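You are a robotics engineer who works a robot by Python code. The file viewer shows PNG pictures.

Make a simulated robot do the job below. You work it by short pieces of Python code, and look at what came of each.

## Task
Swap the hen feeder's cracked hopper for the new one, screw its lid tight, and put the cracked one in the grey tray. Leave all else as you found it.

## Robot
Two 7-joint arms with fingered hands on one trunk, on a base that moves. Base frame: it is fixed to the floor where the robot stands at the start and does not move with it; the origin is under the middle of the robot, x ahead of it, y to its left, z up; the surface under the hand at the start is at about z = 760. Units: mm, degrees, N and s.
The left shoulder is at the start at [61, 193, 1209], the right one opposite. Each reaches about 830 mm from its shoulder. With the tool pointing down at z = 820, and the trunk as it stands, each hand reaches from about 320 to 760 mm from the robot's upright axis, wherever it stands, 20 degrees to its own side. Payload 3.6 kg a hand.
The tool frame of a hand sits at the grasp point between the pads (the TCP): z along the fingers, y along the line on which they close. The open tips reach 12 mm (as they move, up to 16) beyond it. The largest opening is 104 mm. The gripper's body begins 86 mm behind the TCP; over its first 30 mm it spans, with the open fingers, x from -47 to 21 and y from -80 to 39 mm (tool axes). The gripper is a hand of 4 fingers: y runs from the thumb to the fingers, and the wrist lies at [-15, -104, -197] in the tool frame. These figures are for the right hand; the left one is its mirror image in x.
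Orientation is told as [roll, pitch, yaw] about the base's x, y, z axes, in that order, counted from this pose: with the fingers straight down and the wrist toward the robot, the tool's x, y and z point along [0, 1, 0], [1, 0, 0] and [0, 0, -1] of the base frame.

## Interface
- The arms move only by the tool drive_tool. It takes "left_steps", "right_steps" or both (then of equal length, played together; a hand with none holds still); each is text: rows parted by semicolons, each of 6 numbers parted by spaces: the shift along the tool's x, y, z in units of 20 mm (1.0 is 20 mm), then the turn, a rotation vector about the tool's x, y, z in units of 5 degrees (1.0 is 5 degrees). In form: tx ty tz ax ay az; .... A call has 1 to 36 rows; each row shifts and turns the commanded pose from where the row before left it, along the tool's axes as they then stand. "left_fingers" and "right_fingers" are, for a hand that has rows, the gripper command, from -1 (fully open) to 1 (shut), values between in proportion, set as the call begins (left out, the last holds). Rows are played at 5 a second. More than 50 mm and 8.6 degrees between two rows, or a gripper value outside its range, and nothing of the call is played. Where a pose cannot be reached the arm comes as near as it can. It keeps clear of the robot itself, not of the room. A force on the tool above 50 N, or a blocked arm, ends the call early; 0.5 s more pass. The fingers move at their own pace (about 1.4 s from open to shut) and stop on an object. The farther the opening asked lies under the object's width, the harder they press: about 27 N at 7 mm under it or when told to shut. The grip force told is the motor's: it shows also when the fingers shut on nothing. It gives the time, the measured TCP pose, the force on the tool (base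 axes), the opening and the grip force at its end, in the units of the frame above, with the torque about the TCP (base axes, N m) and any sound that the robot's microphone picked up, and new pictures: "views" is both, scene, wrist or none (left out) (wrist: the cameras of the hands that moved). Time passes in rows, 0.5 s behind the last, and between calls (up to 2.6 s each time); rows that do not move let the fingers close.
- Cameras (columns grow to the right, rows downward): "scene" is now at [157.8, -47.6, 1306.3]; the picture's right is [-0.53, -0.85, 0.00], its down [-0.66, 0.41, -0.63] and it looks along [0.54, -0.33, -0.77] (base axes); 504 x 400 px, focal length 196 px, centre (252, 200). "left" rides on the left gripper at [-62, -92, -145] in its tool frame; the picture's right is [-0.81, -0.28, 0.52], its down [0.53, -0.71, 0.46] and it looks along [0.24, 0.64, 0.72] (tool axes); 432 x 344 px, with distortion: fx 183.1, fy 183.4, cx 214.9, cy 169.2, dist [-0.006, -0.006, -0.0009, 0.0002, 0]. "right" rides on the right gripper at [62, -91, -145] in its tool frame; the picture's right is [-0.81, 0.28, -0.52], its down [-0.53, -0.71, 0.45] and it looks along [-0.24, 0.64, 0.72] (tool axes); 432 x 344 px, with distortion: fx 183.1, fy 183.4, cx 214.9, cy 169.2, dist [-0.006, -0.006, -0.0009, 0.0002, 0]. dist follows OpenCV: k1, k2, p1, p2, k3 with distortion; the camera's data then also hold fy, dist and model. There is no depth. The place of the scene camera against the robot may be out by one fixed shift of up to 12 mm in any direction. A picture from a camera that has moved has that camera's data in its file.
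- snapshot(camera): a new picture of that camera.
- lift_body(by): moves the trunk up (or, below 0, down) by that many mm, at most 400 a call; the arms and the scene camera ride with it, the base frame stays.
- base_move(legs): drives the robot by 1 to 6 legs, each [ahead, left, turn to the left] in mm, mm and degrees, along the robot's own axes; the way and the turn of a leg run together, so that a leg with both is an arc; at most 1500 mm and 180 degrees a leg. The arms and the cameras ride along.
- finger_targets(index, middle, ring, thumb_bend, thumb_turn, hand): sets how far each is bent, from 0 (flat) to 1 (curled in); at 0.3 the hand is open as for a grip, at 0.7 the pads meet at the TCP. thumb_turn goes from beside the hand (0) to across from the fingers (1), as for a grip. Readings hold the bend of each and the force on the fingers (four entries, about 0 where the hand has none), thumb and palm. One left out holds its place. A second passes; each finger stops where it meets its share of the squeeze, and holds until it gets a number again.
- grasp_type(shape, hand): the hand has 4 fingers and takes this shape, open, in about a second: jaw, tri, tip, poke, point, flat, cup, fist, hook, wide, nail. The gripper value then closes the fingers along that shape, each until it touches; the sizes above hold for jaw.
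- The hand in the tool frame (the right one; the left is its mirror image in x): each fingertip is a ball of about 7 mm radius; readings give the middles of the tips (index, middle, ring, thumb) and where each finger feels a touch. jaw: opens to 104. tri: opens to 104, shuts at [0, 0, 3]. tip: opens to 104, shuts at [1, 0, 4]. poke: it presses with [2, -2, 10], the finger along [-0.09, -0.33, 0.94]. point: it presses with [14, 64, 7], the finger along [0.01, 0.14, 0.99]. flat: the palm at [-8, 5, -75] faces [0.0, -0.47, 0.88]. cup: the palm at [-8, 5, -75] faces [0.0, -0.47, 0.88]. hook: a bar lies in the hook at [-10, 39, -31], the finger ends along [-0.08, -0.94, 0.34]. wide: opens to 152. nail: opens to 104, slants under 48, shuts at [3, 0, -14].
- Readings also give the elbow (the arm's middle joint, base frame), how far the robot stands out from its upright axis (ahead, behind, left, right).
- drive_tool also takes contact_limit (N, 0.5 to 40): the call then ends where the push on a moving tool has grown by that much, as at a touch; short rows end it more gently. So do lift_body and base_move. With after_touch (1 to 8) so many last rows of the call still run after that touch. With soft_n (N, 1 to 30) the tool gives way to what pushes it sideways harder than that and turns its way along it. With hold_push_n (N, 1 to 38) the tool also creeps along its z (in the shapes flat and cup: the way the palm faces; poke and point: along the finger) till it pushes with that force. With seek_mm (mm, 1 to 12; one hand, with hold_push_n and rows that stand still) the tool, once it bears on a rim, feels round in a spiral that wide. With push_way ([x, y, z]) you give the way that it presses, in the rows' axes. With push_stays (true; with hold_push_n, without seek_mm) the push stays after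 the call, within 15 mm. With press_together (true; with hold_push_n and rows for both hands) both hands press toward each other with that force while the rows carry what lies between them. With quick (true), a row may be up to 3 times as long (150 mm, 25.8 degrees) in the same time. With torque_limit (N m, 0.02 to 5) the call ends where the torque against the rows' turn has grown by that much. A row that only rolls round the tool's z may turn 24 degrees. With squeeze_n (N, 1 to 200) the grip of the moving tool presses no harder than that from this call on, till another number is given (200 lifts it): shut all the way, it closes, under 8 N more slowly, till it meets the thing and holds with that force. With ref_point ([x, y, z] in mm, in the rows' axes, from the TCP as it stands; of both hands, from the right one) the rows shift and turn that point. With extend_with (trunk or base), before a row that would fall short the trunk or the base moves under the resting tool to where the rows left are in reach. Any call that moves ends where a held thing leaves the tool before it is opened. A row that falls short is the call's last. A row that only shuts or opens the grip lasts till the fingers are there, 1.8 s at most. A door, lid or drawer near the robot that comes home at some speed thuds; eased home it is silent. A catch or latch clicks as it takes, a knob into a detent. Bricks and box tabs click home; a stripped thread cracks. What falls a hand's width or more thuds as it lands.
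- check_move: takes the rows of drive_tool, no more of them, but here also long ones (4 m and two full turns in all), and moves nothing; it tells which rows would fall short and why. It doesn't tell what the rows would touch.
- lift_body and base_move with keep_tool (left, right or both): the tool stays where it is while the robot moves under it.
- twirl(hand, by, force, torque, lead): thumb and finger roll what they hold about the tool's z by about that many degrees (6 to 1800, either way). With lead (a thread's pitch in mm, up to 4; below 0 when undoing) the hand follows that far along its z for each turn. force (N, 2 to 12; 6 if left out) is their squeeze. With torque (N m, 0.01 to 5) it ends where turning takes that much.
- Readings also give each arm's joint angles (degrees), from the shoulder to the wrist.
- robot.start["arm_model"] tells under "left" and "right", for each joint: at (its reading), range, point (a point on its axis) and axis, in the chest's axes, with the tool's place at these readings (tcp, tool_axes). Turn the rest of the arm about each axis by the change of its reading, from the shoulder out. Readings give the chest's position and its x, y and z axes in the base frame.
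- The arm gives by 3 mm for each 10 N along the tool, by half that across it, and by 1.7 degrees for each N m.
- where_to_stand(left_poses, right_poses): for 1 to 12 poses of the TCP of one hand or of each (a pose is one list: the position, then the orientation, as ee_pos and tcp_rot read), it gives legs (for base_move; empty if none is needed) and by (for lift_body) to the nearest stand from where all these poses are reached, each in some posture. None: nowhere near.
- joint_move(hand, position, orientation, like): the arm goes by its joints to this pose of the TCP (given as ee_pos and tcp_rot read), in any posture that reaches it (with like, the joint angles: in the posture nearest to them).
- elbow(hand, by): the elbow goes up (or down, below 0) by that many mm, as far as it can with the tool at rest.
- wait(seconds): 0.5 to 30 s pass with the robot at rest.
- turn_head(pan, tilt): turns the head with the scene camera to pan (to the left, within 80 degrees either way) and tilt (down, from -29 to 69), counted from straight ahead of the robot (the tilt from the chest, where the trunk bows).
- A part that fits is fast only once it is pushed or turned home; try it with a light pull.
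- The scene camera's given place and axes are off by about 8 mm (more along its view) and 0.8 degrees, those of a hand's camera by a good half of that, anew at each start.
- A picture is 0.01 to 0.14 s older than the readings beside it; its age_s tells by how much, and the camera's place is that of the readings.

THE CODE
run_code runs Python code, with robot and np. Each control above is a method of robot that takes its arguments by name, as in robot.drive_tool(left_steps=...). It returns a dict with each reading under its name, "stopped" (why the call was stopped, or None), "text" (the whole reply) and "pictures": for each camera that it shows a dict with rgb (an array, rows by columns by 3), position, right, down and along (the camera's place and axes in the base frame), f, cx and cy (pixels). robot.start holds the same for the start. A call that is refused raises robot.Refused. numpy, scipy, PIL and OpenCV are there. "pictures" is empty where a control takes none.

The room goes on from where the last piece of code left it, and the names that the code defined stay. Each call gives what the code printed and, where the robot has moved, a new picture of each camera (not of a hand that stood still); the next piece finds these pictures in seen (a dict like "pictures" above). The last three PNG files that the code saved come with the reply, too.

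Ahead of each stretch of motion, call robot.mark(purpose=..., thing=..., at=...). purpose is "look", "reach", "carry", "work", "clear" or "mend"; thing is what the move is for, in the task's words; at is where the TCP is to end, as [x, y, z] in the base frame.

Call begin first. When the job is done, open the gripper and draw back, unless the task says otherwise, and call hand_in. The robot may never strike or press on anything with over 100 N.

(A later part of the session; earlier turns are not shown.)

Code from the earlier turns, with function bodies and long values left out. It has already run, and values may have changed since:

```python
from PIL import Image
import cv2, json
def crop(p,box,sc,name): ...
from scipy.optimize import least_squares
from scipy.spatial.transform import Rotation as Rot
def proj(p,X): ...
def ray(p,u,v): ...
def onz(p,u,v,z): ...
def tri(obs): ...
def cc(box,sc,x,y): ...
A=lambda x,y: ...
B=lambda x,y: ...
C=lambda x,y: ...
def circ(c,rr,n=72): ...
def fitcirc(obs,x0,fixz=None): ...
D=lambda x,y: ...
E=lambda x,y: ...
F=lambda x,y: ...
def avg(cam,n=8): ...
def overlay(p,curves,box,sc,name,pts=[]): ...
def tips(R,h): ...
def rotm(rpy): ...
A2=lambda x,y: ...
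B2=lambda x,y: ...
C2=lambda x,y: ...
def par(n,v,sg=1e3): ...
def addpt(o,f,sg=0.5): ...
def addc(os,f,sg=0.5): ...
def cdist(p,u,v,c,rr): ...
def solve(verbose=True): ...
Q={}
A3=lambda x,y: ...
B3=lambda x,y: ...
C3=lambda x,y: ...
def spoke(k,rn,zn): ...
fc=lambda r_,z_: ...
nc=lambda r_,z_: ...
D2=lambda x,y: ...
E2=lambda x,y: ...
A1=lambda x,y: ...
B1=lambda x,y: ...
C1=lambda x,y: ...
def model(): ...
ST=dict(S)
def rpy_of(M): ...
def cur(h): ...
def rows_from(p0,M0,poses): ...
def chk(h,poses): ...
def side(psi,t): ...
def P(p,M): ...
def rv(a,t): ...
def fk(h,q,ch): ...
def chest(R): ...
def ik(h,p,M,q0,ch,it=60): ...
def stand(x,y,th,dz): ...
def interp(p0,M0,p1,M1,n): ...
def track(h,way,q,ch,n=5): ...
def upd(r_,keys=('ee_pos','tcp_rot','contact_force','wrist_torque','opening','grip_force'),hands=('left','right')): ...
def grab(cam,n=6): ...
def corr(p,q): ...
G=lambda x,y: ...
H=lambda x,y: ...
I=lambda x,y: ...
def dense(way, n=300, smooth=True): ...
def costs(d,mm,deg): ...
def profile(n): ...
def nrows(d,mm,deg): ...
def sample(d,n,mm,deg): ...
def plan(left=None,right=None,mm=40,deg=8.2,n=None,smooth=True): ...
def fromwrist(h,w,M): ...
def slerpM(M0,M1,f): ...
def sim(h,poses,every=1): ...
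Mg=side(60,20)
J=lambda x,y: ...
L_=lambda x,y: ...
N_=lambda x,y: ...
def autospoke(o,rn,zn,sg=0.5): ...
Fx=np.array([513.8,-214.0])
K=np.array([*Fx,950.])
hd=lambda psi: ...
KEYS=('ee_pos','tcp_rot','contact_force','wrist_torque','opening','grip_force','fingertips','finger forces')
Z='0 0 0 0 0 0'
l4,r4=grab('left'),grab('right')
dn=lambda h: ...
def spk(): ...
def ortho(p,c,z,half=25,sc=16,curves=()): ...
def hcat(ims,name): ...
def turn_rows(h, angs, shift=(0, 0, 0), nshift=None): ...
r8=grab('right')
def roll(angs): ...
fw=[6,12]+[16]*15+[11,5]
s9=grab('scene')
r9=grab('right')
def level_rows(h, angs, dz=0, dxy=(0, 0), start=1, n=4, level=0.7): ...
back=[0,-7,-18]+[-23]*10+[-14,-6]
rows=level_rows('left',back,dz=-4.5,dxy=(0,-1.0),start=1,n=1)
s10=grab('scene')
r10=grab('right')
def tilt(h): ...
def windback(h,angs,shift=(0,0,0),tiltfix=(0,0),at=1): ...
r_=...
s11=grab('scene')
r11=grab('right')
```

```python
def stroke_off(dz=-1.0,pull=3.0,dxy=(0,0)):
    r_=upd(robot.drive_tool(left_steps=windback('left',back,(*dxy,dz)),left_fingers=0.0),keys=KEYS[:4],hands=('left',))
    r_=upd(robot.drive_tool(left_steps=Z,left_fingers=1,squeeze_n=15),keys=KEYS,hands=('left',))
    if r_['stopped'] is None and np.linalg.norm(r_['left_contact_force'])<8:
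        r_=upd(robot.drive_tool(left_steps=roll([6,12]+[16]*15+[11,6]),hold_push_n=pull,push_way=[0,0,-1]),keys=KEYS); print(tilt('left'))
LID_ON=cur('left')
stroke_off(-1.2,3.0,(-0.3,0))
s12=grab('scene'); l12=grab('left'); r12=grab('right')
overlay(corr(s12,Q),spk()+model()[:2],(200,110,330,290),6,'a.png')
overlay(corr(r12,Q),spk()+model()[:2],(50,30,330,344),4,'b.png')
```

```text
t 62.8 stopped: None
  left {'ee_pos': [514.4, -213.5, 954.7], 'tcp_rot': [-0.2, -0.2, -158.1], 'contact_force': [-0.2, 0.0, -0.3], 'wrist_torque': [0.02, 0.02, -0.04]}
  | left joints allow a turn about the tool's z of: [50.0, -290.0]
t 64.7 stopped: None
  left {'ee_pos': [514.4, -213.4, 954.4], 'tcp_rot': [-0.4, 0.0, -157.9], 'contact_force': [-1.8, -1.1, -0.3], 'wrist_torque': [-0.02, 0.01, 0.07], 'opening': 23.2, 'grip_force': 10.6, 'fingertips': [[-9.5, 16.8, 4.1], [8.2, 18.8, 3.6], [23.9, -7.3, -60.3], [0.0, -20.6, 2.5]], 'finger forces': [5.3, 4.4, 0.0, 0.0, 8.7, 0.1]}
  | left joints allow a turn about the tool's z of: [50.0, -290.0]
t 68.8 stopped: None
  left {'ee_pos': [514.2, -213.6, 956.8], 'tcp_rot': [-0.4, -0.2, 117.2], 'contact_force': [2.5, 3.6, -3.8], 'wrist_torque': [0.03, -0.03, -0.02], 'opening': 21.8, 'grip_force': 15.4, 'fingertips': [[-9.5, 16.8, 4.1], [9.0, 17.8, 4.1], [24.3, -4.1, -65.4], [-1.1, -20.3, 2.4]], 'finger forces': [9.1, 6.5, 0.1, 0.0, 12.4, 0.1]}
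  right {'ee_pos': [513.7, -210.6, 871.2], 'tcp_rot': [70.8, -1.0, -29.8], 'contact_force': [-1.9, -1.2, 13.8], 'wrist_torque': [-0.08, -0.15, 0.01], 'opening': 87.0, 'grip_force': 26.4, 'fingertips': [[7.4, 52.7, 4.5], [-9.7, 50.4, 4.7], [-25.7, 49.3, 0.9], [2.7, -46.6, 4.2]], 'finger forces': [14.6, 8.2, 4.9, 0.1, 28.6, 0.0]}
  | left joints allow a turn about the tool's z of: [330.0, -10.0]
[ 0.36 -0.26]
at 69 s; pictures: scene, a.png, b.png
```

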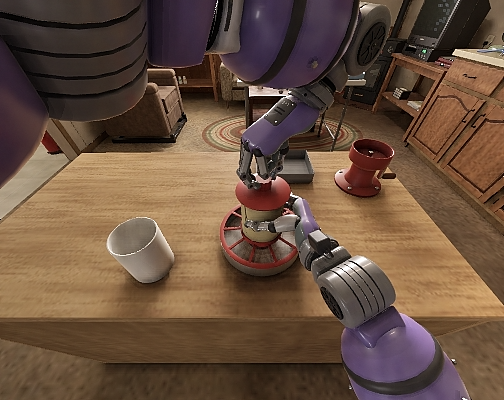

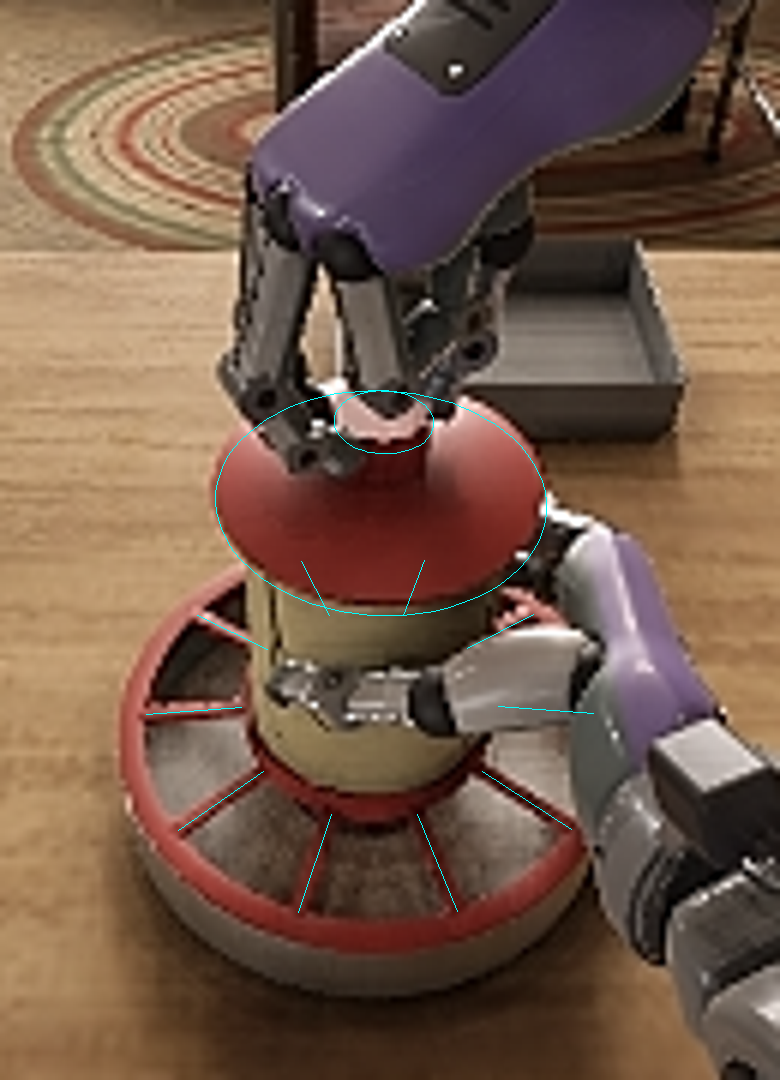

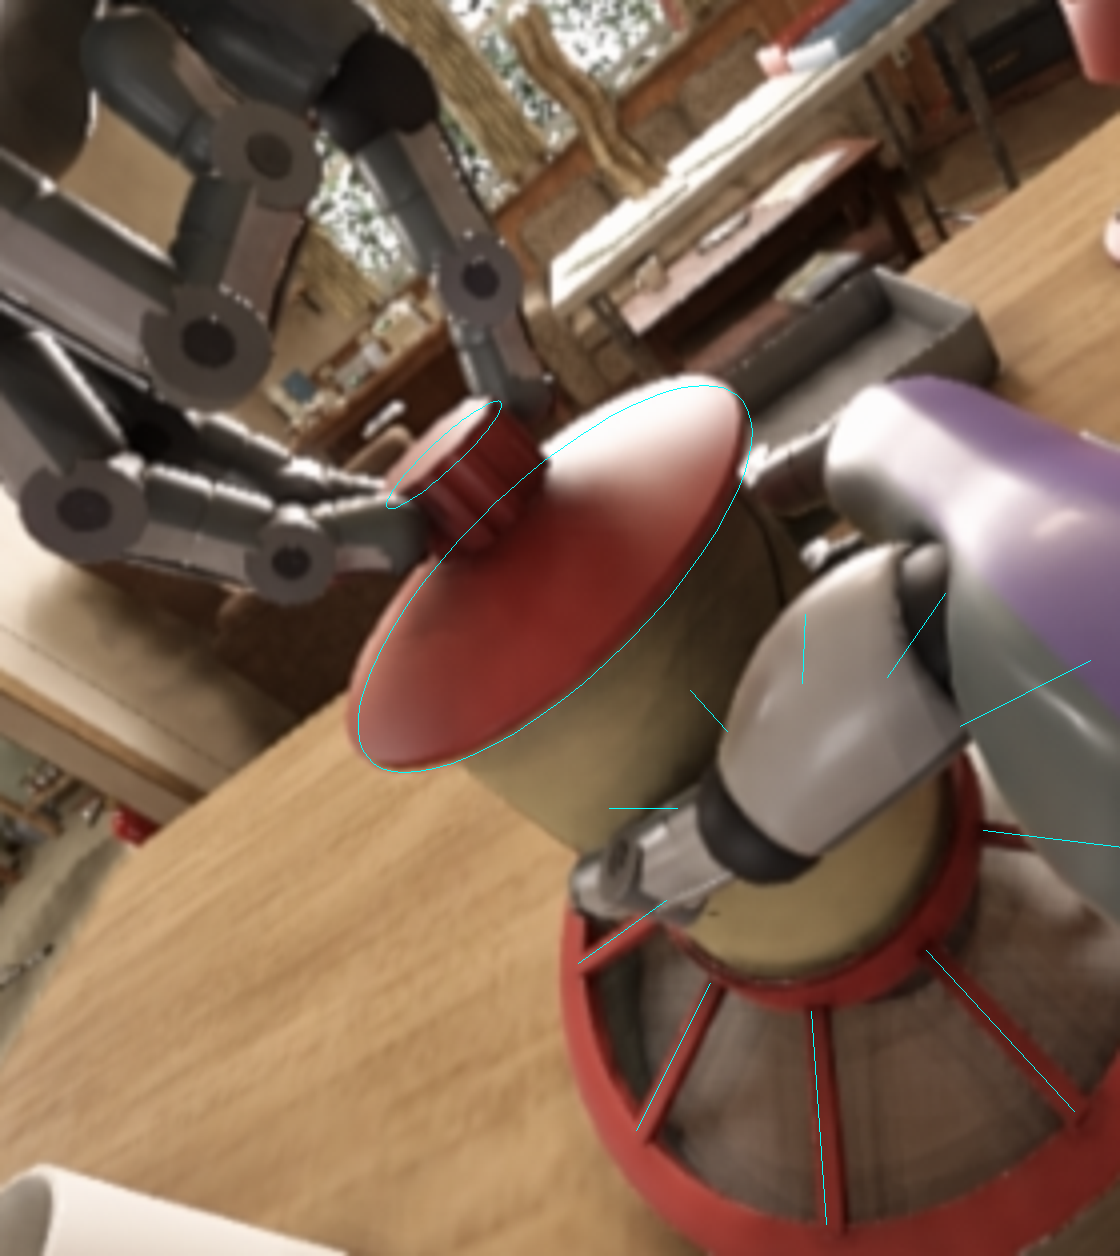

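```python
def gray(p): return cv2.cvtColor(np.clip(p['rgb'],0,255).astype('float32'),cv2.COLOR_RGB2GRAY)
def shift(pa,pb,box):
    x0,y0,x1,y1=box; up=lambda im:cv2.resize(im.astype('float32'),None,fx=8,fy=8,interpolation=cv2.INTER_CUBIC)
    t=up(pa['rgb'][y0:y1,x0:x1]); s_=up(pb['rgb'][y0-10:y1+10,x0-10:x1+10])
    m=cv2.matchTemplate(s_,t,cv2.TM_CCOEFF_NORMED); _,v,_,loc=cv2.minMaxLoc(m); return np.array(loc)/8-10
pc=corr(r10,Q); X=np.array([*(Fx+54*np.array([-0.6,0.8])),926.]); print('px per mm',(proj(pc,X+[0,0,1])-proj(pc,X)).round(2),proj(pc,X))
for n,p in [('4',r4),('8',r8),('9',r9),('10',r10),('11',r11),('12',r12)]:
    print(n,'lid',shift(r10,p,(134,200,158,228)),shift(r10,p,(215,120,240,140)),'pan',shift(r10,p,(190,275,250,320)))
hcat([Image.fromarray(np.clip(p['rgb'],0,255).astype('uint8')).crop((130,115,250,235)).resize((600,600),Image.BICUBIC) for p in (r8,r10,r12)],'a.png')
```

```text
px per mm [[-0.99 -0.69]] [[143.37306146 219.96468524]]
4 lid [ 2.375 -2.5  ] [3.5 4. ] pan [0.875 0.25 ]
8 lid [-0.75  1.  ] [1.    2.125] pan [0.125 0.5  ]
9 lid [0.    0.375] [0.5  1.25] pan [0.    0.375]
10 lid [0. 0.] [0. 0.] pan [0. 0.]
11 lid [-0.125 -0.625] [-0.875 -0.875] pan [-0.125 -0.5  ]
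12 lid [-0.25  -1.125] [-1.625 -1.75 ] pan [-0.5  0. ]
at 69 s; pictures: a.png
```

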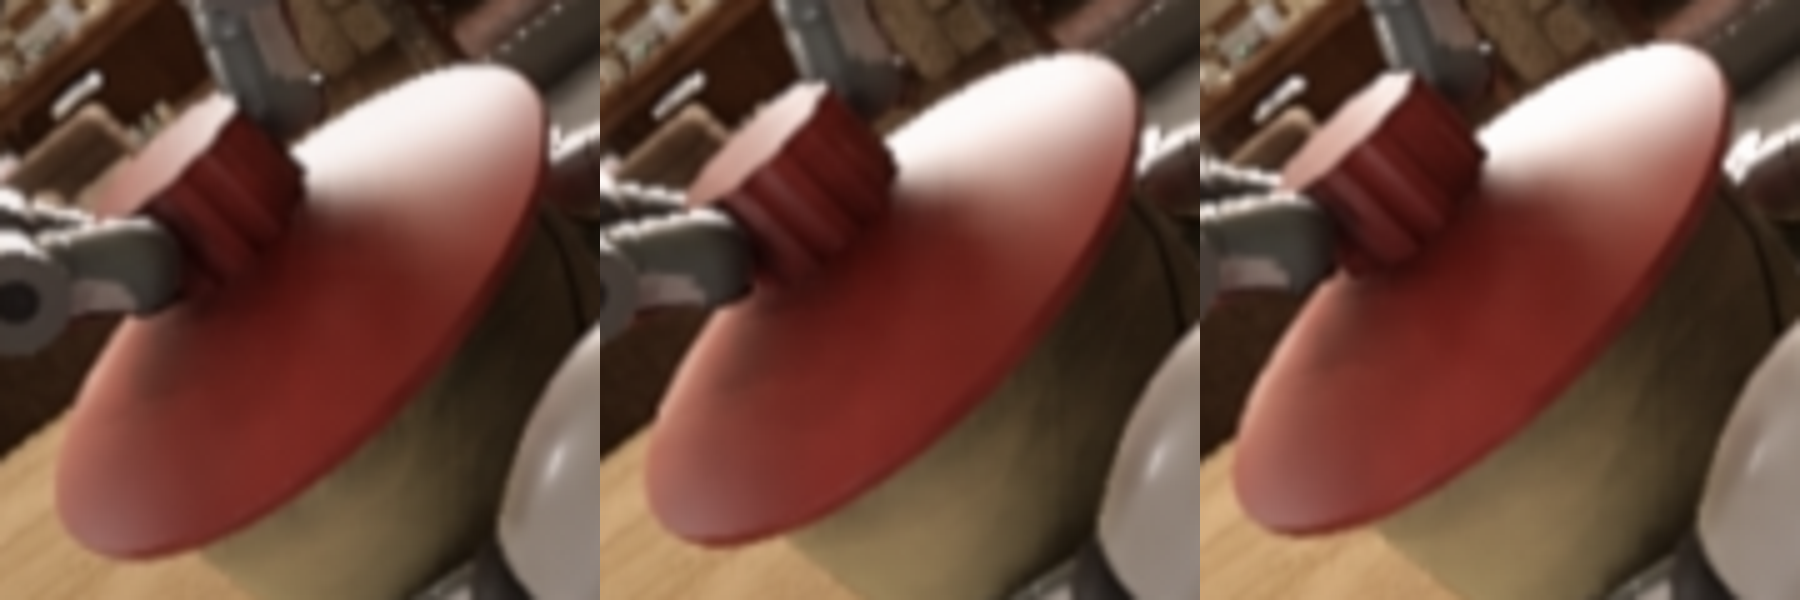

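```python
LID_ON=cur('left')
stroke_off(-1.3,3.0,(0.2,0.3))
s13=grab('scene'); l13=grab('left'); r13=grab('right')
overlay(corr(s13,Q),spk()+model()[:2],(200,90,330,290),6,'a.png')
overlay(corr(r13,Q),spk()+model()[:2],(20,0,330,344),4,'b.png')
```

```text
t 73.4 stopped: None
  left {'ee_pos': [514.5, -213.7, 958.3], 'tcp_rot': [0.1, 0.0, -158.4], 'contact_force': [0.6, -0.6, 0.2], 'wrist_torque': [0.01, 0.01, -0.02]}
  | left joints allow a turn about the tool's z of: [50.0, -290.0]
t 75.3 stopped: None
  left {'ee_pos': [513.9, -213.1, 956.2], 'tcp_rot': [-0.2, 0.1, -158.1], 'contact_force': [-1.8, 0.7, -0.4], 'wrist_torque': [0.04, 0.04, -0.01], 'opening': 21.0, 'grip_force': 15.3, 'fingertips': [[-9.1, 15.5, 4.7], [9.1, 17.1, 4.0], [25.5, -7.1, -60.1], [0.3, -21.2, 3.1]], 'finger forces': [10.4, 6.4, 0.1, 0.0, 14.0, 0.1]}
  | left joints allow a turn about the tool's z of: [50.0, -290.0]
t 79.6 stopped: None
  left {'ee_pos': [513.4, -213.2, 967.3], 'tcp_rot': [-0.3, -0.1, 116.9], 'contact_force': [1.3, 1.1, -0.5], 'wrist_torque': [0.0, -0.03, 0.0], 'opening': 20.5, 'grip_force': 14.7, 'fingertips': [[-8.7, 14.7, 4.5], [9.1, 17.1, 4.0], [25.0, -4.7, -65.5], [0.3, -21.2, 3.1]], 'finger forces': [9.0, 6.7, 0.0, 0.1, 14.1, 0.0]}
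  right {'ee_pos': [513.4, -210.8, 871.1], 'tcp_rot': [70.8, -0.8, -29.9], 'contact_force': [1.4, 1.3, 13.4], 'wrist_torque': [-0.07, -0.07, -0.01], 'opening': 87.9, 'grip_force': 26.9, 'fingertips': [[6.7, 53.1, 3.8], [-9.7, 50.4, 4.7], [-25.9, 50.2, 0.8], [0.8, -46.1, 3.8]], 'finger forces': [14.9, 8.4, 5.0, 0.0, 27.7, 0.0]}
  | left joints allow a turn about the tool's z of: [320.0, -10.0]
[ 0.22 -0.22]
at 80 s; pictures: scene, left, a.png, b.png
```

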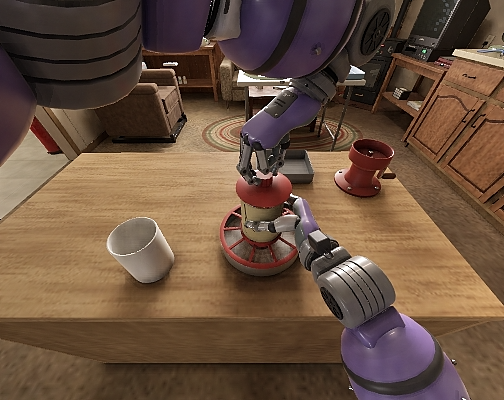

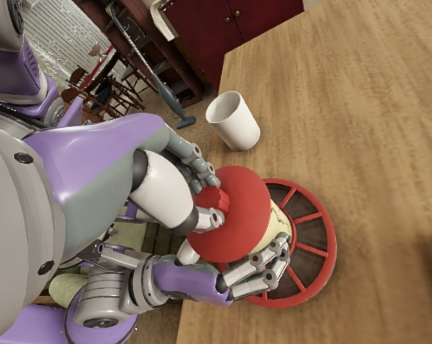

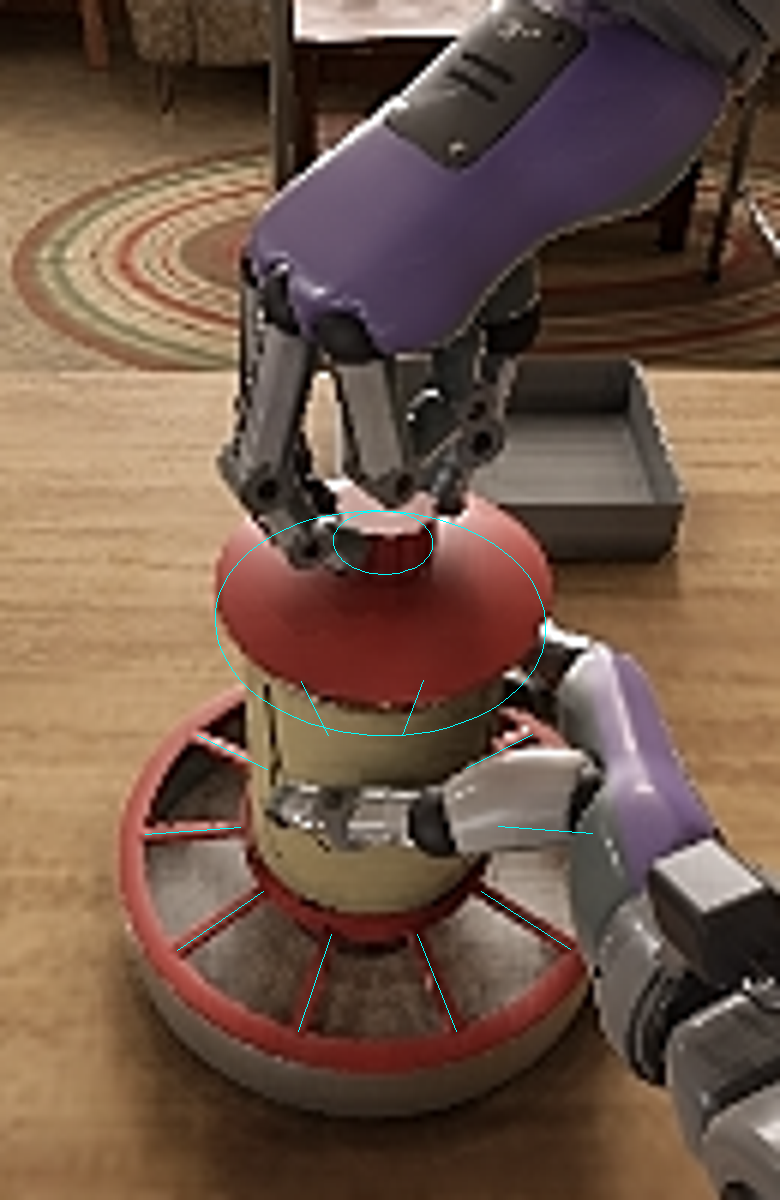

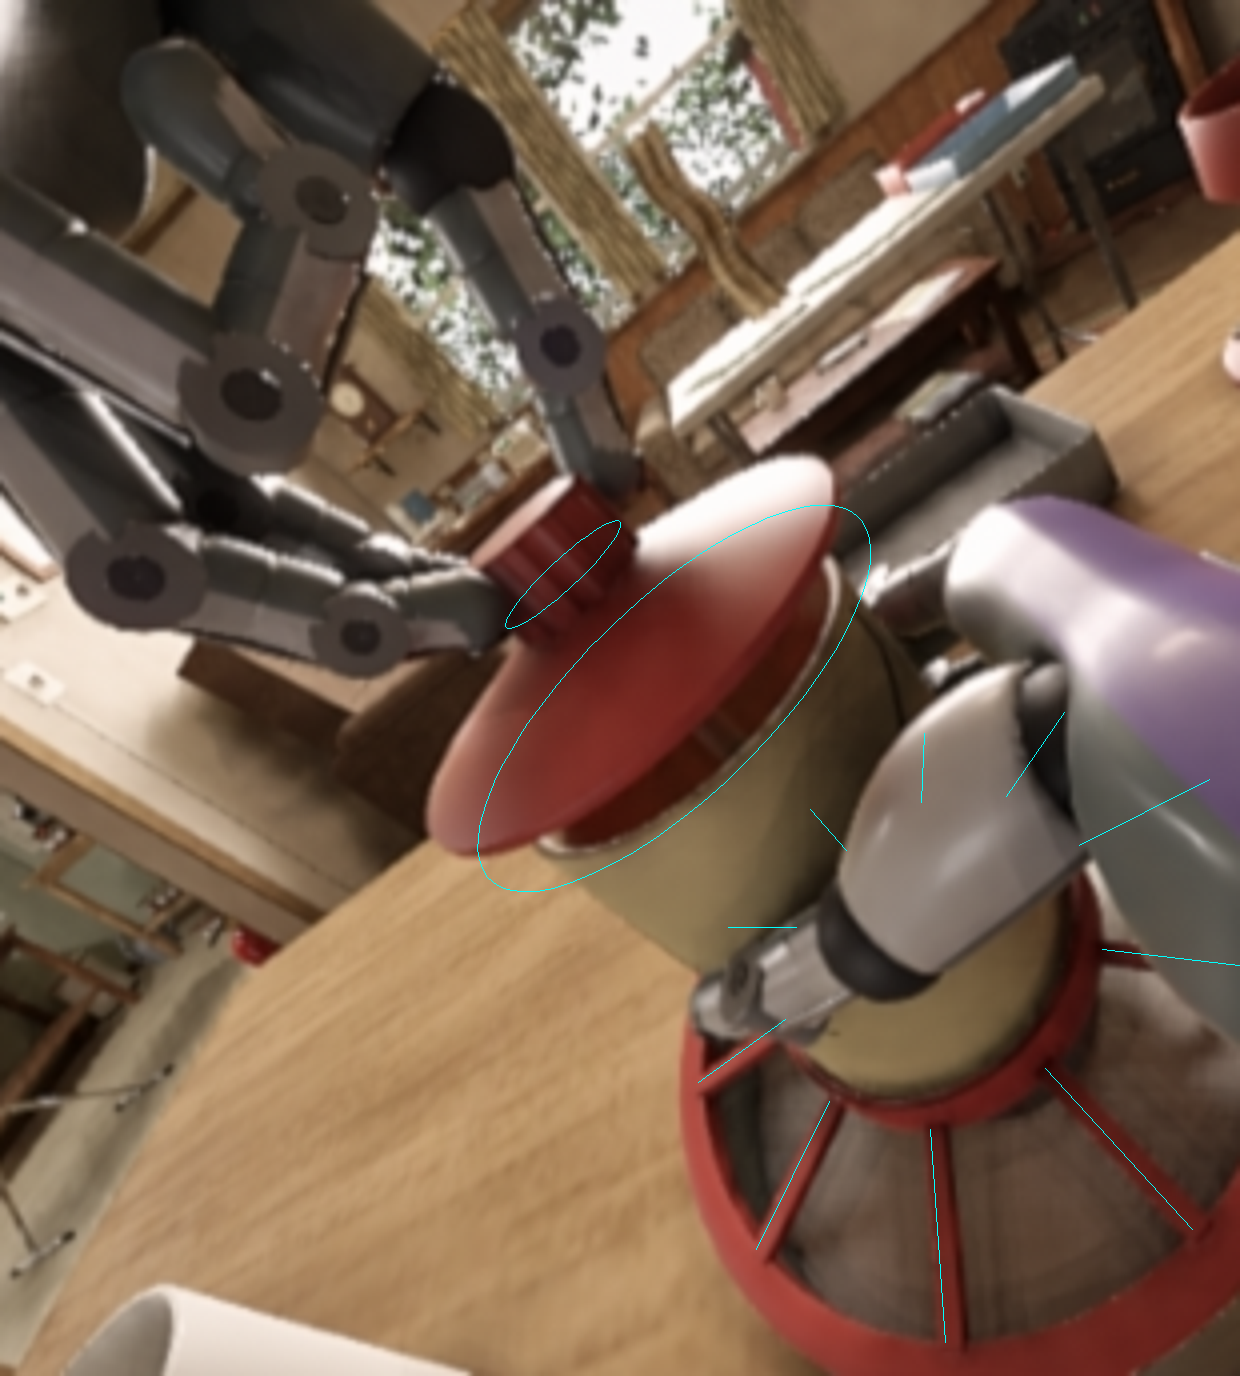

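```python
LID_OFF=cur('left'); ST13=dict(ST)
robot.mark(purpose='carry',thing='the lid, lifted off the feeder',at=[513.4,-213.2,1012])
p,M=cur('left')
st,ps=plan([(p+[0,0,45],rv([0,0,1],np.radians(-20))@M)],mm=12,deg=6)
print(robot.check_move(**st)['text'])
r_=upd(robot.drive_tool(**st),keys=KEYS)
s14=grab('scene'); l14=grab('left'); r14=grab('right')
crop(s14,(200,110,330,290),6,'a.png'); crop(r14,(70,60,270,260),6,'b.png')
```

```text
every row is in reach
left fingertips at the last pose, as now bent (base frame): [[521.0, -197.0, 1007.0], [503.0, -198.0, 1008.0], [489.0, -221.0, 1077.0], [516.0, -234.0, 1009.0]]
t 80.9 stopped: None
  left {'ee_pos': [514.6, -212.6, 1011.6], 'tcp_rot': [-0.3, -0.1, 96.7], 'contact_force': [-0.7, 0.6, 0.3], 'wrist_torque': [0.02, 0.0, -0.01], 'opening': 20.5, 'grip_force': 15.5, 'fingertips': [[-8.7, 14.7, 4.5], [9.1, 17.1, 4.0], [25.0, -4.7, -65.5], [0.3, -21.2, 3.1]], 'finger forces': [8.9, 6.8, 0.0, 0.0, 14.1, 0.1]}
  right {'ee_pos': [513.4, -210.8, 871.0], 'tcp_rot': [70.8, -0.8, -29.9], 'contact_force': [1.6, 0.5, 13.9], 'wrist_torque': [-0.09, -0.06, -0.02], 'opening': 88.0, 'grip_force': 27.1, 'fingertips': [[6.7, 53.1, 3.8], [-9.7, 50.4, 4.7], [-25.9, 50.2, 0.8], [0.8, -46.1, 3.8]], 'finger forces': [14.8, 8.3, 4.9, 0.0, 27.9, 0.1]}
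  | left joints allow a turn about the tool's z of: [260.0, -30.0]
at 81 s; pictures: scene, left, a.png, b.png
```

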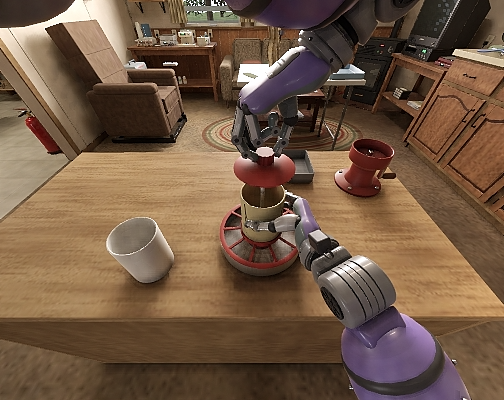

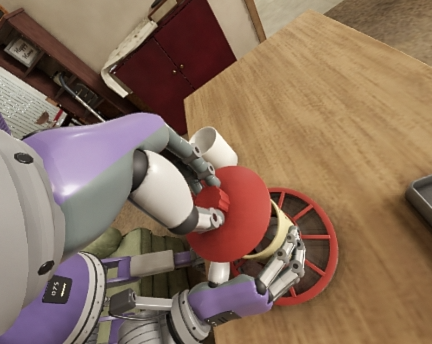

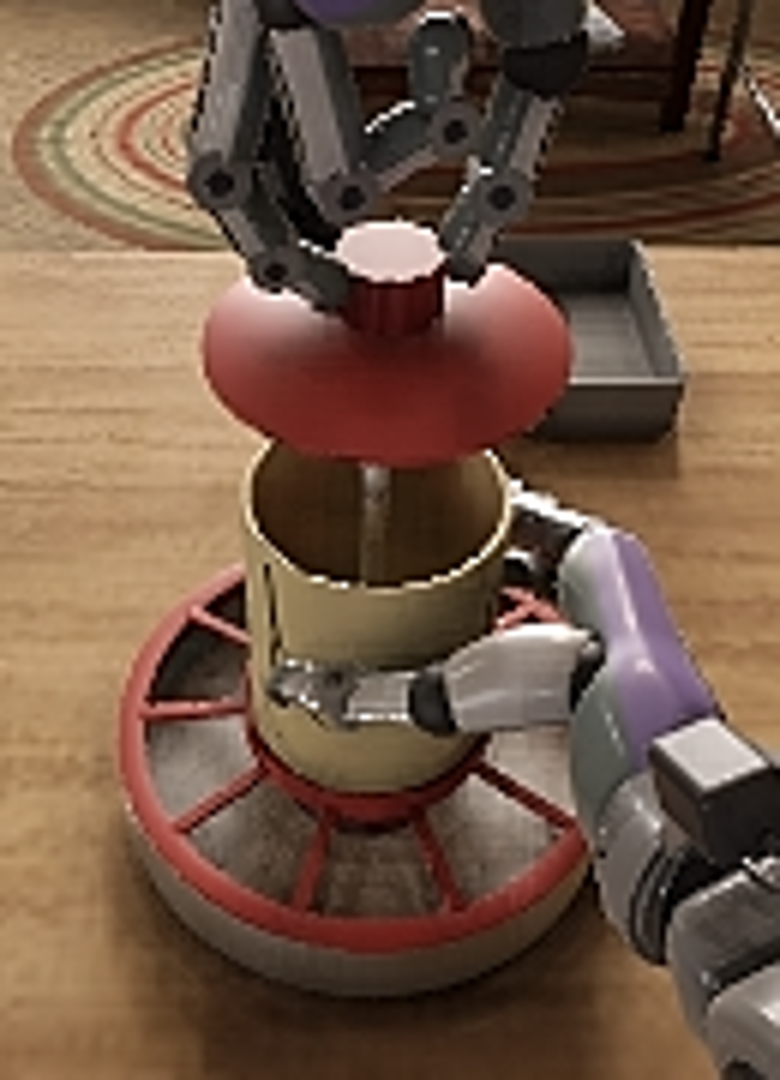

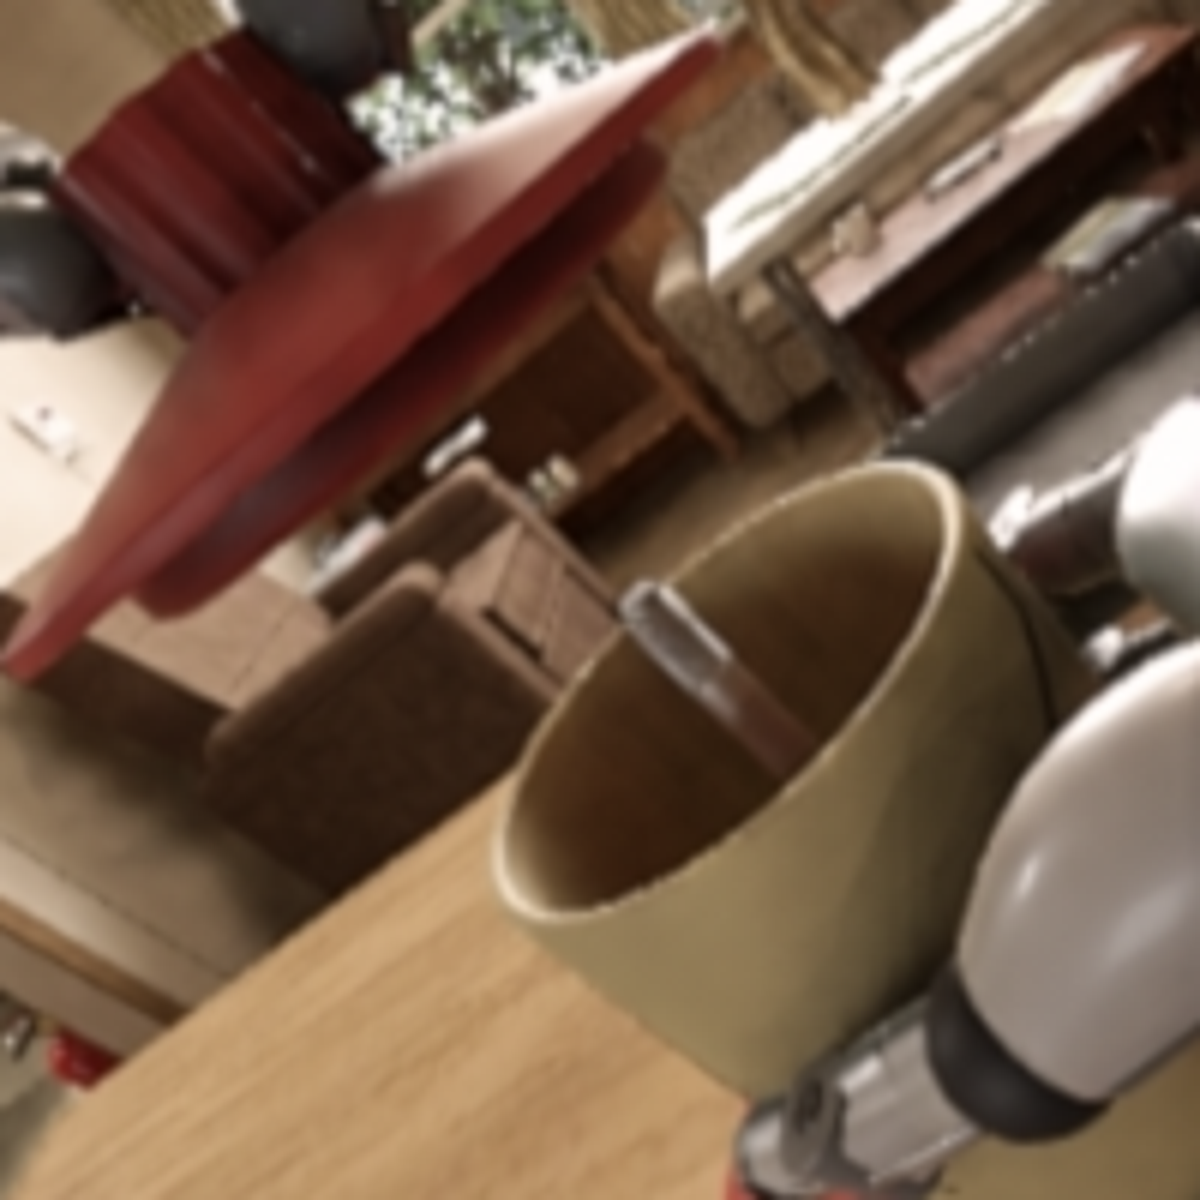

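```python
Rr_=lambda x,y:(r14,70+x/6,60+y/6); Ss_=lambda x,y:(s14,200+x/6,110+y/6)
def zaxis(o,c):
    pc=corr(o[0],Q); d=ray(pc,o[1],o[2]); t=((c-pc['position'][:2])@d[:2])/(d[:2]@d[:2]); return (pc['position']+t*d).round(1)
print('rod top',zaxis(Rr_(643,598),Fx),'rod low',zaxis(Rr_(795,760),Fx),'thread end',zaxis(Rr_(712,672),Fx))
def fit3(obs,x0,fix={},normal=None):
    # circle (x,y,z,r) from edge points of several pictures
    ob=[(corr(p,Q),u,v) for p,u,v in obs]
    def res(x):
        return [cdist(p,u,v,x[:3],x[3]) for p,u,v in ob]+[(x[i]-v)*10 for i,v in fix.items()]
    o=least_squares(res,x0); return o.x.round(1),np.sqrt(np.mean(o.fun**2)).round(2)
print('old top',fit3([Rr_(*a) for a in [(490,860),(560,922),(700,850),(850,715),(945,590),(965,510),(905,458),(760,512),(600,648),(520,765)]]+[Ss_(*a) for a in [(244,495),(512,505),(380,589),(290,567),(470,566),(270,445)]],[514,-214,920,45],{3:44.8}))
p,M=cur('left'); pr,Mr=cur('right')
MT=rv([0,0,1],np.radians(-30))@Mg
wayL=[([505,-60,1025],rotm([0,0,75])),([490,230,1010],rotm([0,0,45]))]
_,pl=plan(wayL,None,mm=42); print(len(pl['left'])); sim('left',pl['left'],2)
wayR=[(pr+[0,0,30],Mr),(pr+[0,0,140],Mg),(pr+[45,-15,165],rv([0,0,1],np.radians(-5))@Mg),([690,-275,985],rv([0,0,1],np.radians(-20))@Mg),([800,-290,885],MT)]
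_,pr_=plan(None,wayR,mm=32); print(len(pr_['right'])); sim('right',pr_['right'],1)
```

```text
rod top [ 513.9 -214.2  934.4] rod low [ 513.5 -213.2  898.3] thread end [ 513.7 -213.7  918.9]
old top (array([ 517. , -213.8,  919. ,   44.8]), np.float64(0.64))
12
1 [ 513. -194. 1014.] [ 156.   -5. -118.   69.  117. -111.  154.] 0.0 0.0 elb [ 347.  -61. 1255.] wr [ 505. -300. 1211.]
3 [ 508. -117. 1023.] [ 160.   11. -117.   89.  108. -107.  147.] 0.0 0.0 elb [ 338.   27. 1274.] wr [ 481. -219. 1220.]
5 [ 503.  -33. 1025.] [ 159.   29. -113.  104.   95. -108.  136.] 0.0 0.0 elb [ 318.  123. 1258.] wr [ 457. -128. 1222.]
7 [ 499.   50. 1024.] [ 157.   48. -108.  113.   82. -109.  120.] 0.0 0.0 elb [ 279.  204. 1219.] wr [ 439.  -36. 1221.]
9 [ 495.  134. 1020.] [ 151.   65. -100.  116.   70. -107.   98.] 0.0 0.0 elb [ 225.  263. 1167.] wr [ 422.   57. 1217.]
11 [ 491.  211. 1013.] [142.  78. -90. 114.  64. -99.  76.] 0.0 0.0 elb [ 172.  291. 1129.] wr [ 409.  145. 1210.]
12 [ 490.  230. 1010.] [138.  80. -86. 112.  63. -96.  71.] 0.0 0.0 elb [ 161.  295. 1121.] wr [ 406.  167. 1207.]
17
1 [ 513. -211.  885.] [ 33.  13. -23. 131.   2. -51.  88.] 0.0 0.0 elb [ 109. -450.  791.] wr [ 327. -324.  935.]
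2 [ 513. -211.  912.] [ 36.  12. -23. 134.   3. -57.  89.] 0.0 0.0 elb [ 128. -448.  793.] wr [ 327. -324.  962.]
3 [ 513. -211.  944.] [ 41.  12. -23. 137.   4. -65.  89.] 0.0 0.0 elb [ 153. -444.  797.] wr [ 327. -324.  995.]
4 [ 513. -211.  976.] [ 47.  11. -22. 139.   6. -73.  90.] 0.0 0.0 elb [ 184. -439.  805.] wr [ 327. -324. 1028.]
5 [ 513. -211. 1008.] [ 54.  10. -22. 141.   8. -81.  92.] 0.0 0.0 elb [ 217. -435.  818.] wr [ 328. -323. 1062.]
6 [ 534. -217. 1029.] [ 59.   9. -22. 138.   7. -85.  93.] 0.0 0.0 elb [ 245. -431.  833.] wr [ 343. -321. 1083.]
7 [ 563. -227. 1036.] [ 63.   9. -21. 133.   6. -84.  94.] 0.0 0.0 elb [ 261. -433.  844.] wr [ 367. -322. 1089.]
8 [ 592. -239. 1031.] [ 64.  10. -21. 128.   4. -81.  95.] 0.0 0.0 elb [ 267. -435.  849.] wr [ 391. -322. 1084.]
9 [ 620. -251. 1021.] [ 65.  10. -21. 122.   2. -77.  97.] 0.0 0.0 elb [ 270. -436.  851.] wr [ 415. -323. 1075.]
10 [ 647. -262. 1008.] [ 66.  10. -21. 117.  -1. -73.  98.] 0.0 0.0 elb [ 272. -434.  853.] wr [ 439. -323. 1062.]
11 [ 674. -271.  994.] [ 66.   9. -21. 110.  -4. -68. 100.] 0.0 0.0 elb [ 276. -430.  855.] wr [ 463. -321. 1047.]
12 [ 701. -277.  978.] [ 68.   8. -21. 103.  -8. -64. 102.] 0.0 0.0 elb [ 282. -423.  858.] wr [ 487. -316. 1032.]
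13 [ 727. -282.  960.] [ 69.   6. -21.  96. -11. -59. 105.] 0.0 0.0 elb [ 287. -416.  863.] wr [ 512. -312. 1013.]
14 [ 751. -286.  939.] [ 70.   5. -21.  88. -15. -54. 108.] 0.0 0.0 elb [ 293. -408.  867.] wr [ 535. -308.  993.]
15 [ 773. -289.  917.] [ 72.   3. -21.  79. -20. -49. 112.] 0.0 0.0 elb [ 300. -397.  873.] wr [ 556. -303.  970.]
16 [ 791. -290.  896.] [ 74.   1. -20.  71. -25. -45. 116.] 0.0 0.0 elb [ 307. -387.  880.] wr [ 574. -298.  950.]
17 [ 800. -290.  885.] [ 75.  -0. -20.  66. -28. -42. 119.] 0.0 0.0 elb [ 312. -381.  885.] wr [ 583. -295.  938.]
at 81 s; pictures: none, as the robot has not moved
```

```python
pr,Mr=cur('right'); RH_OLD=(pr.copy(),Mr.copy())
Rz=lambda a:rv([0,0,1],np.radians(a))
MT=Rz(-20)@Mg
wayR=[(pr+[0,0,30],Mr),(pr+[0,0,140],Mg),(pr+[45,-15,165],Rz(-4)@Mg),([700,-275,985],Rz(-14)@Mg),([785,-286,925],Rz(-19)@Mg),([807,-288,882],MT)]
_,pl=plan(wayL,None,mm=40); _,pr_=plan(None,wayR,mm=30)
first=[(pr+[0,0,dz],Mr) for dz in (0,0,0,3,7)]
R_=first+[q for q in pr_['right']]; L__=pl['left']+[pl['left'][-1]]*(len(R_)-len(pl['left']))
st={'left_steps':rows_from(*cur('left'),L__),'right_steps':rows_from(pr,Mr,R_)}
t=robot.check_move(**st)['text']; print(len(R_),t)
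if t.startswith('every row'):
    robot.mark(purpose='carry',thing='the cracked hopper to the grey tray (lid held aside)',at=[807,-288,882])
    r_=upd(robot.drive_tool(**st),keys=KEYS)
    s15=grab('scene'); l15=grab('left'); r15=grab('right'); ST15=dict(ST)
    crop(s15,(200,110,370,290),6,'a.png'); crop(r15,(80,80,360,344),4,'b.png')
```

```text
24 every row is in reach
left fingertips at the last pose, as now bent (base frame): [[505.0, 233.0, 1006.0], [493.0, 248.0, 1007.0], [467.0, 243.0, 1076.0], [473.0, 214.0, 1008.0]]
right fingertips at the last pose, as now bent (base frame): [[847.0, -325.0, 874.0], [841.0, -326.0, 858.0], [834.0, -332.0, 844.0], [782.0, -251.0, 869.0]]
t 86.6 stopped: None
  left {'ee_pos': [488.2, 229.9, 1010.7], 'tcp_rot': [0.1, 0.4, 45.2], 'contact_force': [0.0, 0.2, -1.3], 'wrist_torque': [-0.01, -0.01, 0.02], 'opening': 20.5, 'grip_force': 15.0, 'fingertips': [[-8.3, 15.2, 3.5], [9.1, 17.1, 4.0], [25.4, -4.6, -66.3], [0.3, -21.2, 3.1]], 'finger forces': [8.4, 6.8, 0.1, 0.0, 14.1, 0.0]}
  right {'ee_pos': [808.0, -289.5, 868.1], 'tcp_rot': [69.3, 0.3, -49.9], 'contact_force': [0.6, -0.1, -1.0], 'wrist_torque': [0.02, -0.03, 0.03], 'opening': 87.0, 'grip_force': 27.0, 'fingertips': [[6.3, 52.9, 3.5], [-10.8, 50.0, 5.5], [-27.6, 50.5, 1.3], [1.0, -46.5, 3.7]], 'finger forces': [14.5, 8.4, 4.6, 0.0, 27.7, 0.1]}
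  | left joints allow a turn about the tool's z of: [160.0, -110.0]
  | right joints allow a turn about the tool's z of: [80.0, -70.0]
at 87 s; pictures: scene, right, left, a.png, b.png
```

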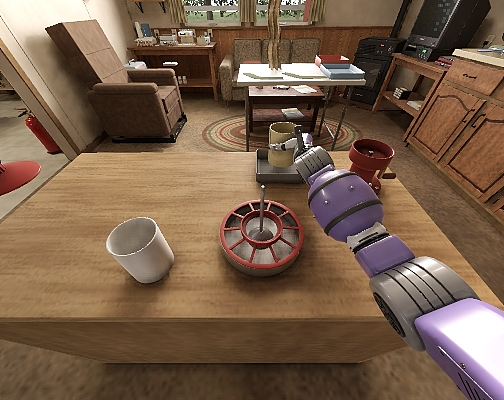

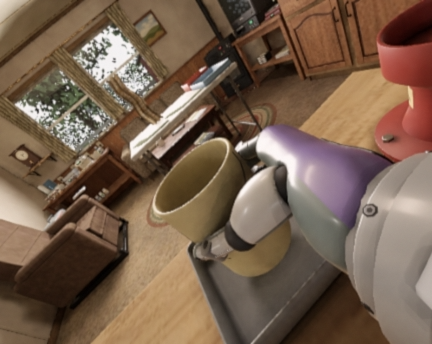

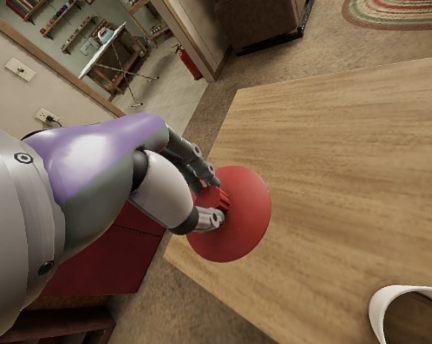

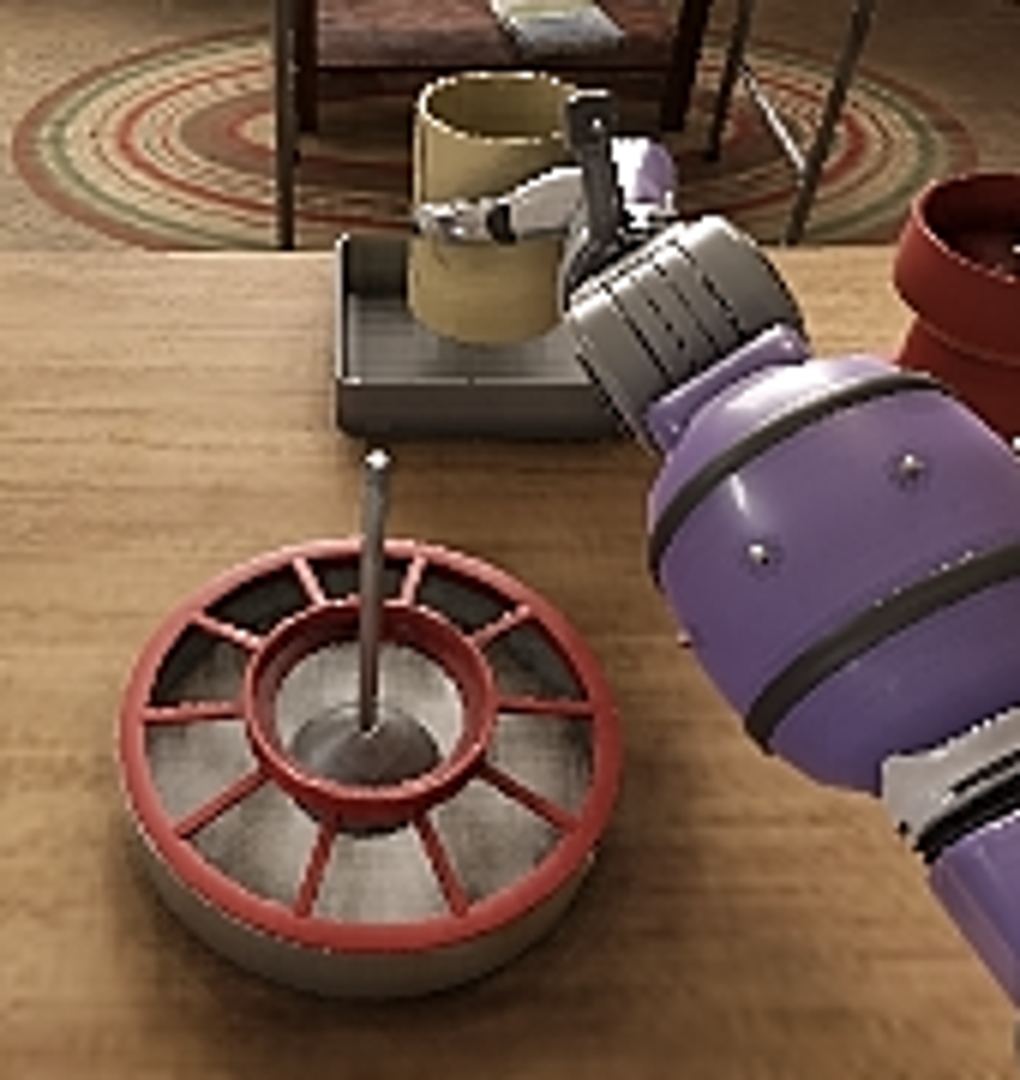

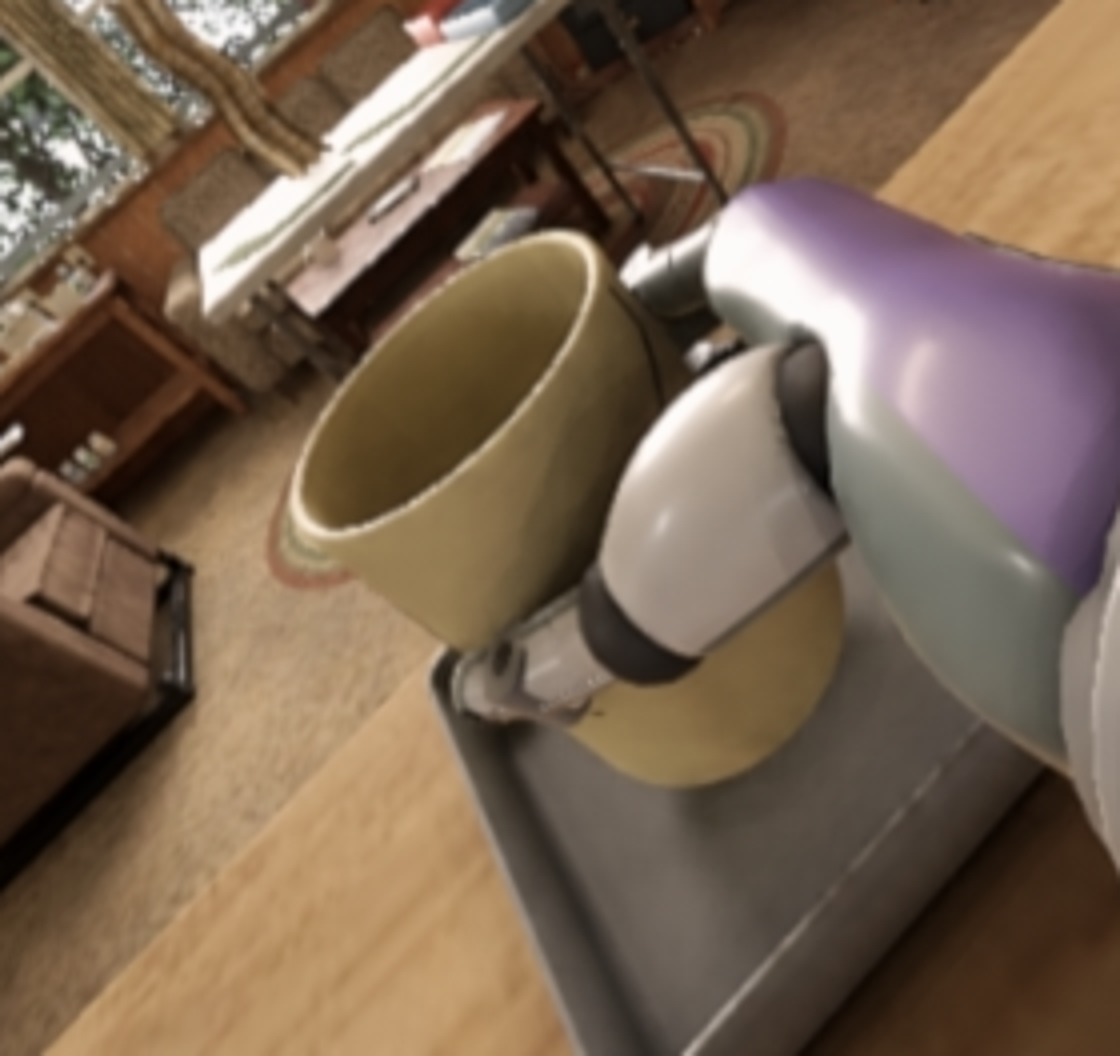

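```python
def circ3(c,ax,rr,n=120):
    ax=np.array(ax,float)/np.linalg.norm(ax); a=np.cross(ax,[1,0,0]); a/=np.linalg.norm(a); b=np.cross(ax,a); t=np.linspace(0,2*np.pi,n+1)[:,None]
    return c+rr*(np.cos(t)*a+np.sin(t)*b)
def pdist(uv,u,v):
    m=(uv[1:]+uv[:-1])/2; i=np.argmin(((m-[u,v])**2).sum(1)); t=uv[i+1]-uv[i]; t/=np.linalg.norm(t); e=np.array([u,v])-uv[i]; return t[0]*e[1]-t[1]*e[0]
def fit_tube(top,bot,sides,x0,Hh=113.8,rr=44.8):
    cs={}
    def C(p):
        if id(p) not in cs: cs[id(p)]=corr(p,Q)
        return cs[id(p)]
    def geo(x):
        ax=np.array([np.tan(np.radians(x[3])),np.tan(np.radians(x[4])),1]); ax/=np.linalg.norm(ax); return x[:3],ax
    def res(x):
        b,ax=geo(x); out=[]
        for p,u,v in top: out.append(pdist(proj(C(p),circ3(b+ax*Hh,ax,rr)),u,v))
        for p,u,v in bot: out.append(pdist(proj(C(p),circ3(b,ax,rr)),u,v))
        for p,u,v in sides:
            pc=C(p); d=ray(pc,u,v); n=np.cross(d,ax); n/=np.linalg.norm(n); e=b+ax*Hh/2-pc['position']
            out.append((abs(e@n)-rr)/np.linalg.norm(e)*pc['f'])
        return out
    o=least_squares(res,np.array(x0,float)); b,ax=geo(o.x)
    print('foot',b.round(1),'top',(b+ax*Hh).round(1),'lean x,y',o.x[3:].round(2),'rms',np.sqrt(np.mean(o.fun**2)).round(2)); return b,ax
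U=lambda x,y:(r15,80+x/4,80+y/4)
b15,ax15=fit_tube([U(*a) for a in [(288,502),(330,538),(440,490),(545,385),(597,290),(565,229),(480,258),(380,335),(315,425)]],[U(*a) for a in [(620,770),(680,788),(760,765),(820,690),(845,610)]],[U(360,575),U(440,638),U(590,745),U(625,280)],[805,-290,802,0,0])
p,M=cur('right'); print('in tool: foot',(M.T@(b15-p)).round(1),'axis',(M.T@ax15).round(3))
tray=np.array([[Q[n+'x'],Q[n+'y'],Q['ztr']] for n in ('t1','t2','t3','t4','t1')]); tray=np.concatenate([np.linspace(tray[i],tray[i+1],10) for i in range(4)])
overlay(corr(r15,Q),[tray,circ3(b15,ax15,44.8),circ3(b15+113.8*ax15,ax15,44.8),circ([*b15[:2],765],44.8)],(120,110,380,344),4,'a.png')
overlay(corr(s15,Q),spk()+[circ([*Fx,812],47),circ([*Fx,805],41)],(215,175,310,280),10,'b.png',[[*Fx,934.4]])
```

```text
foot [ 803.4 -293.   806.1] top [ 809.  -292.7  919.8] lean x,y [2.85 0.14] rms 0.42
in tool: foot [-60.    0.   16.5] axis [ 0.948  0.025 -0.316]
at 87 s; pictures: a.png, b.png
```

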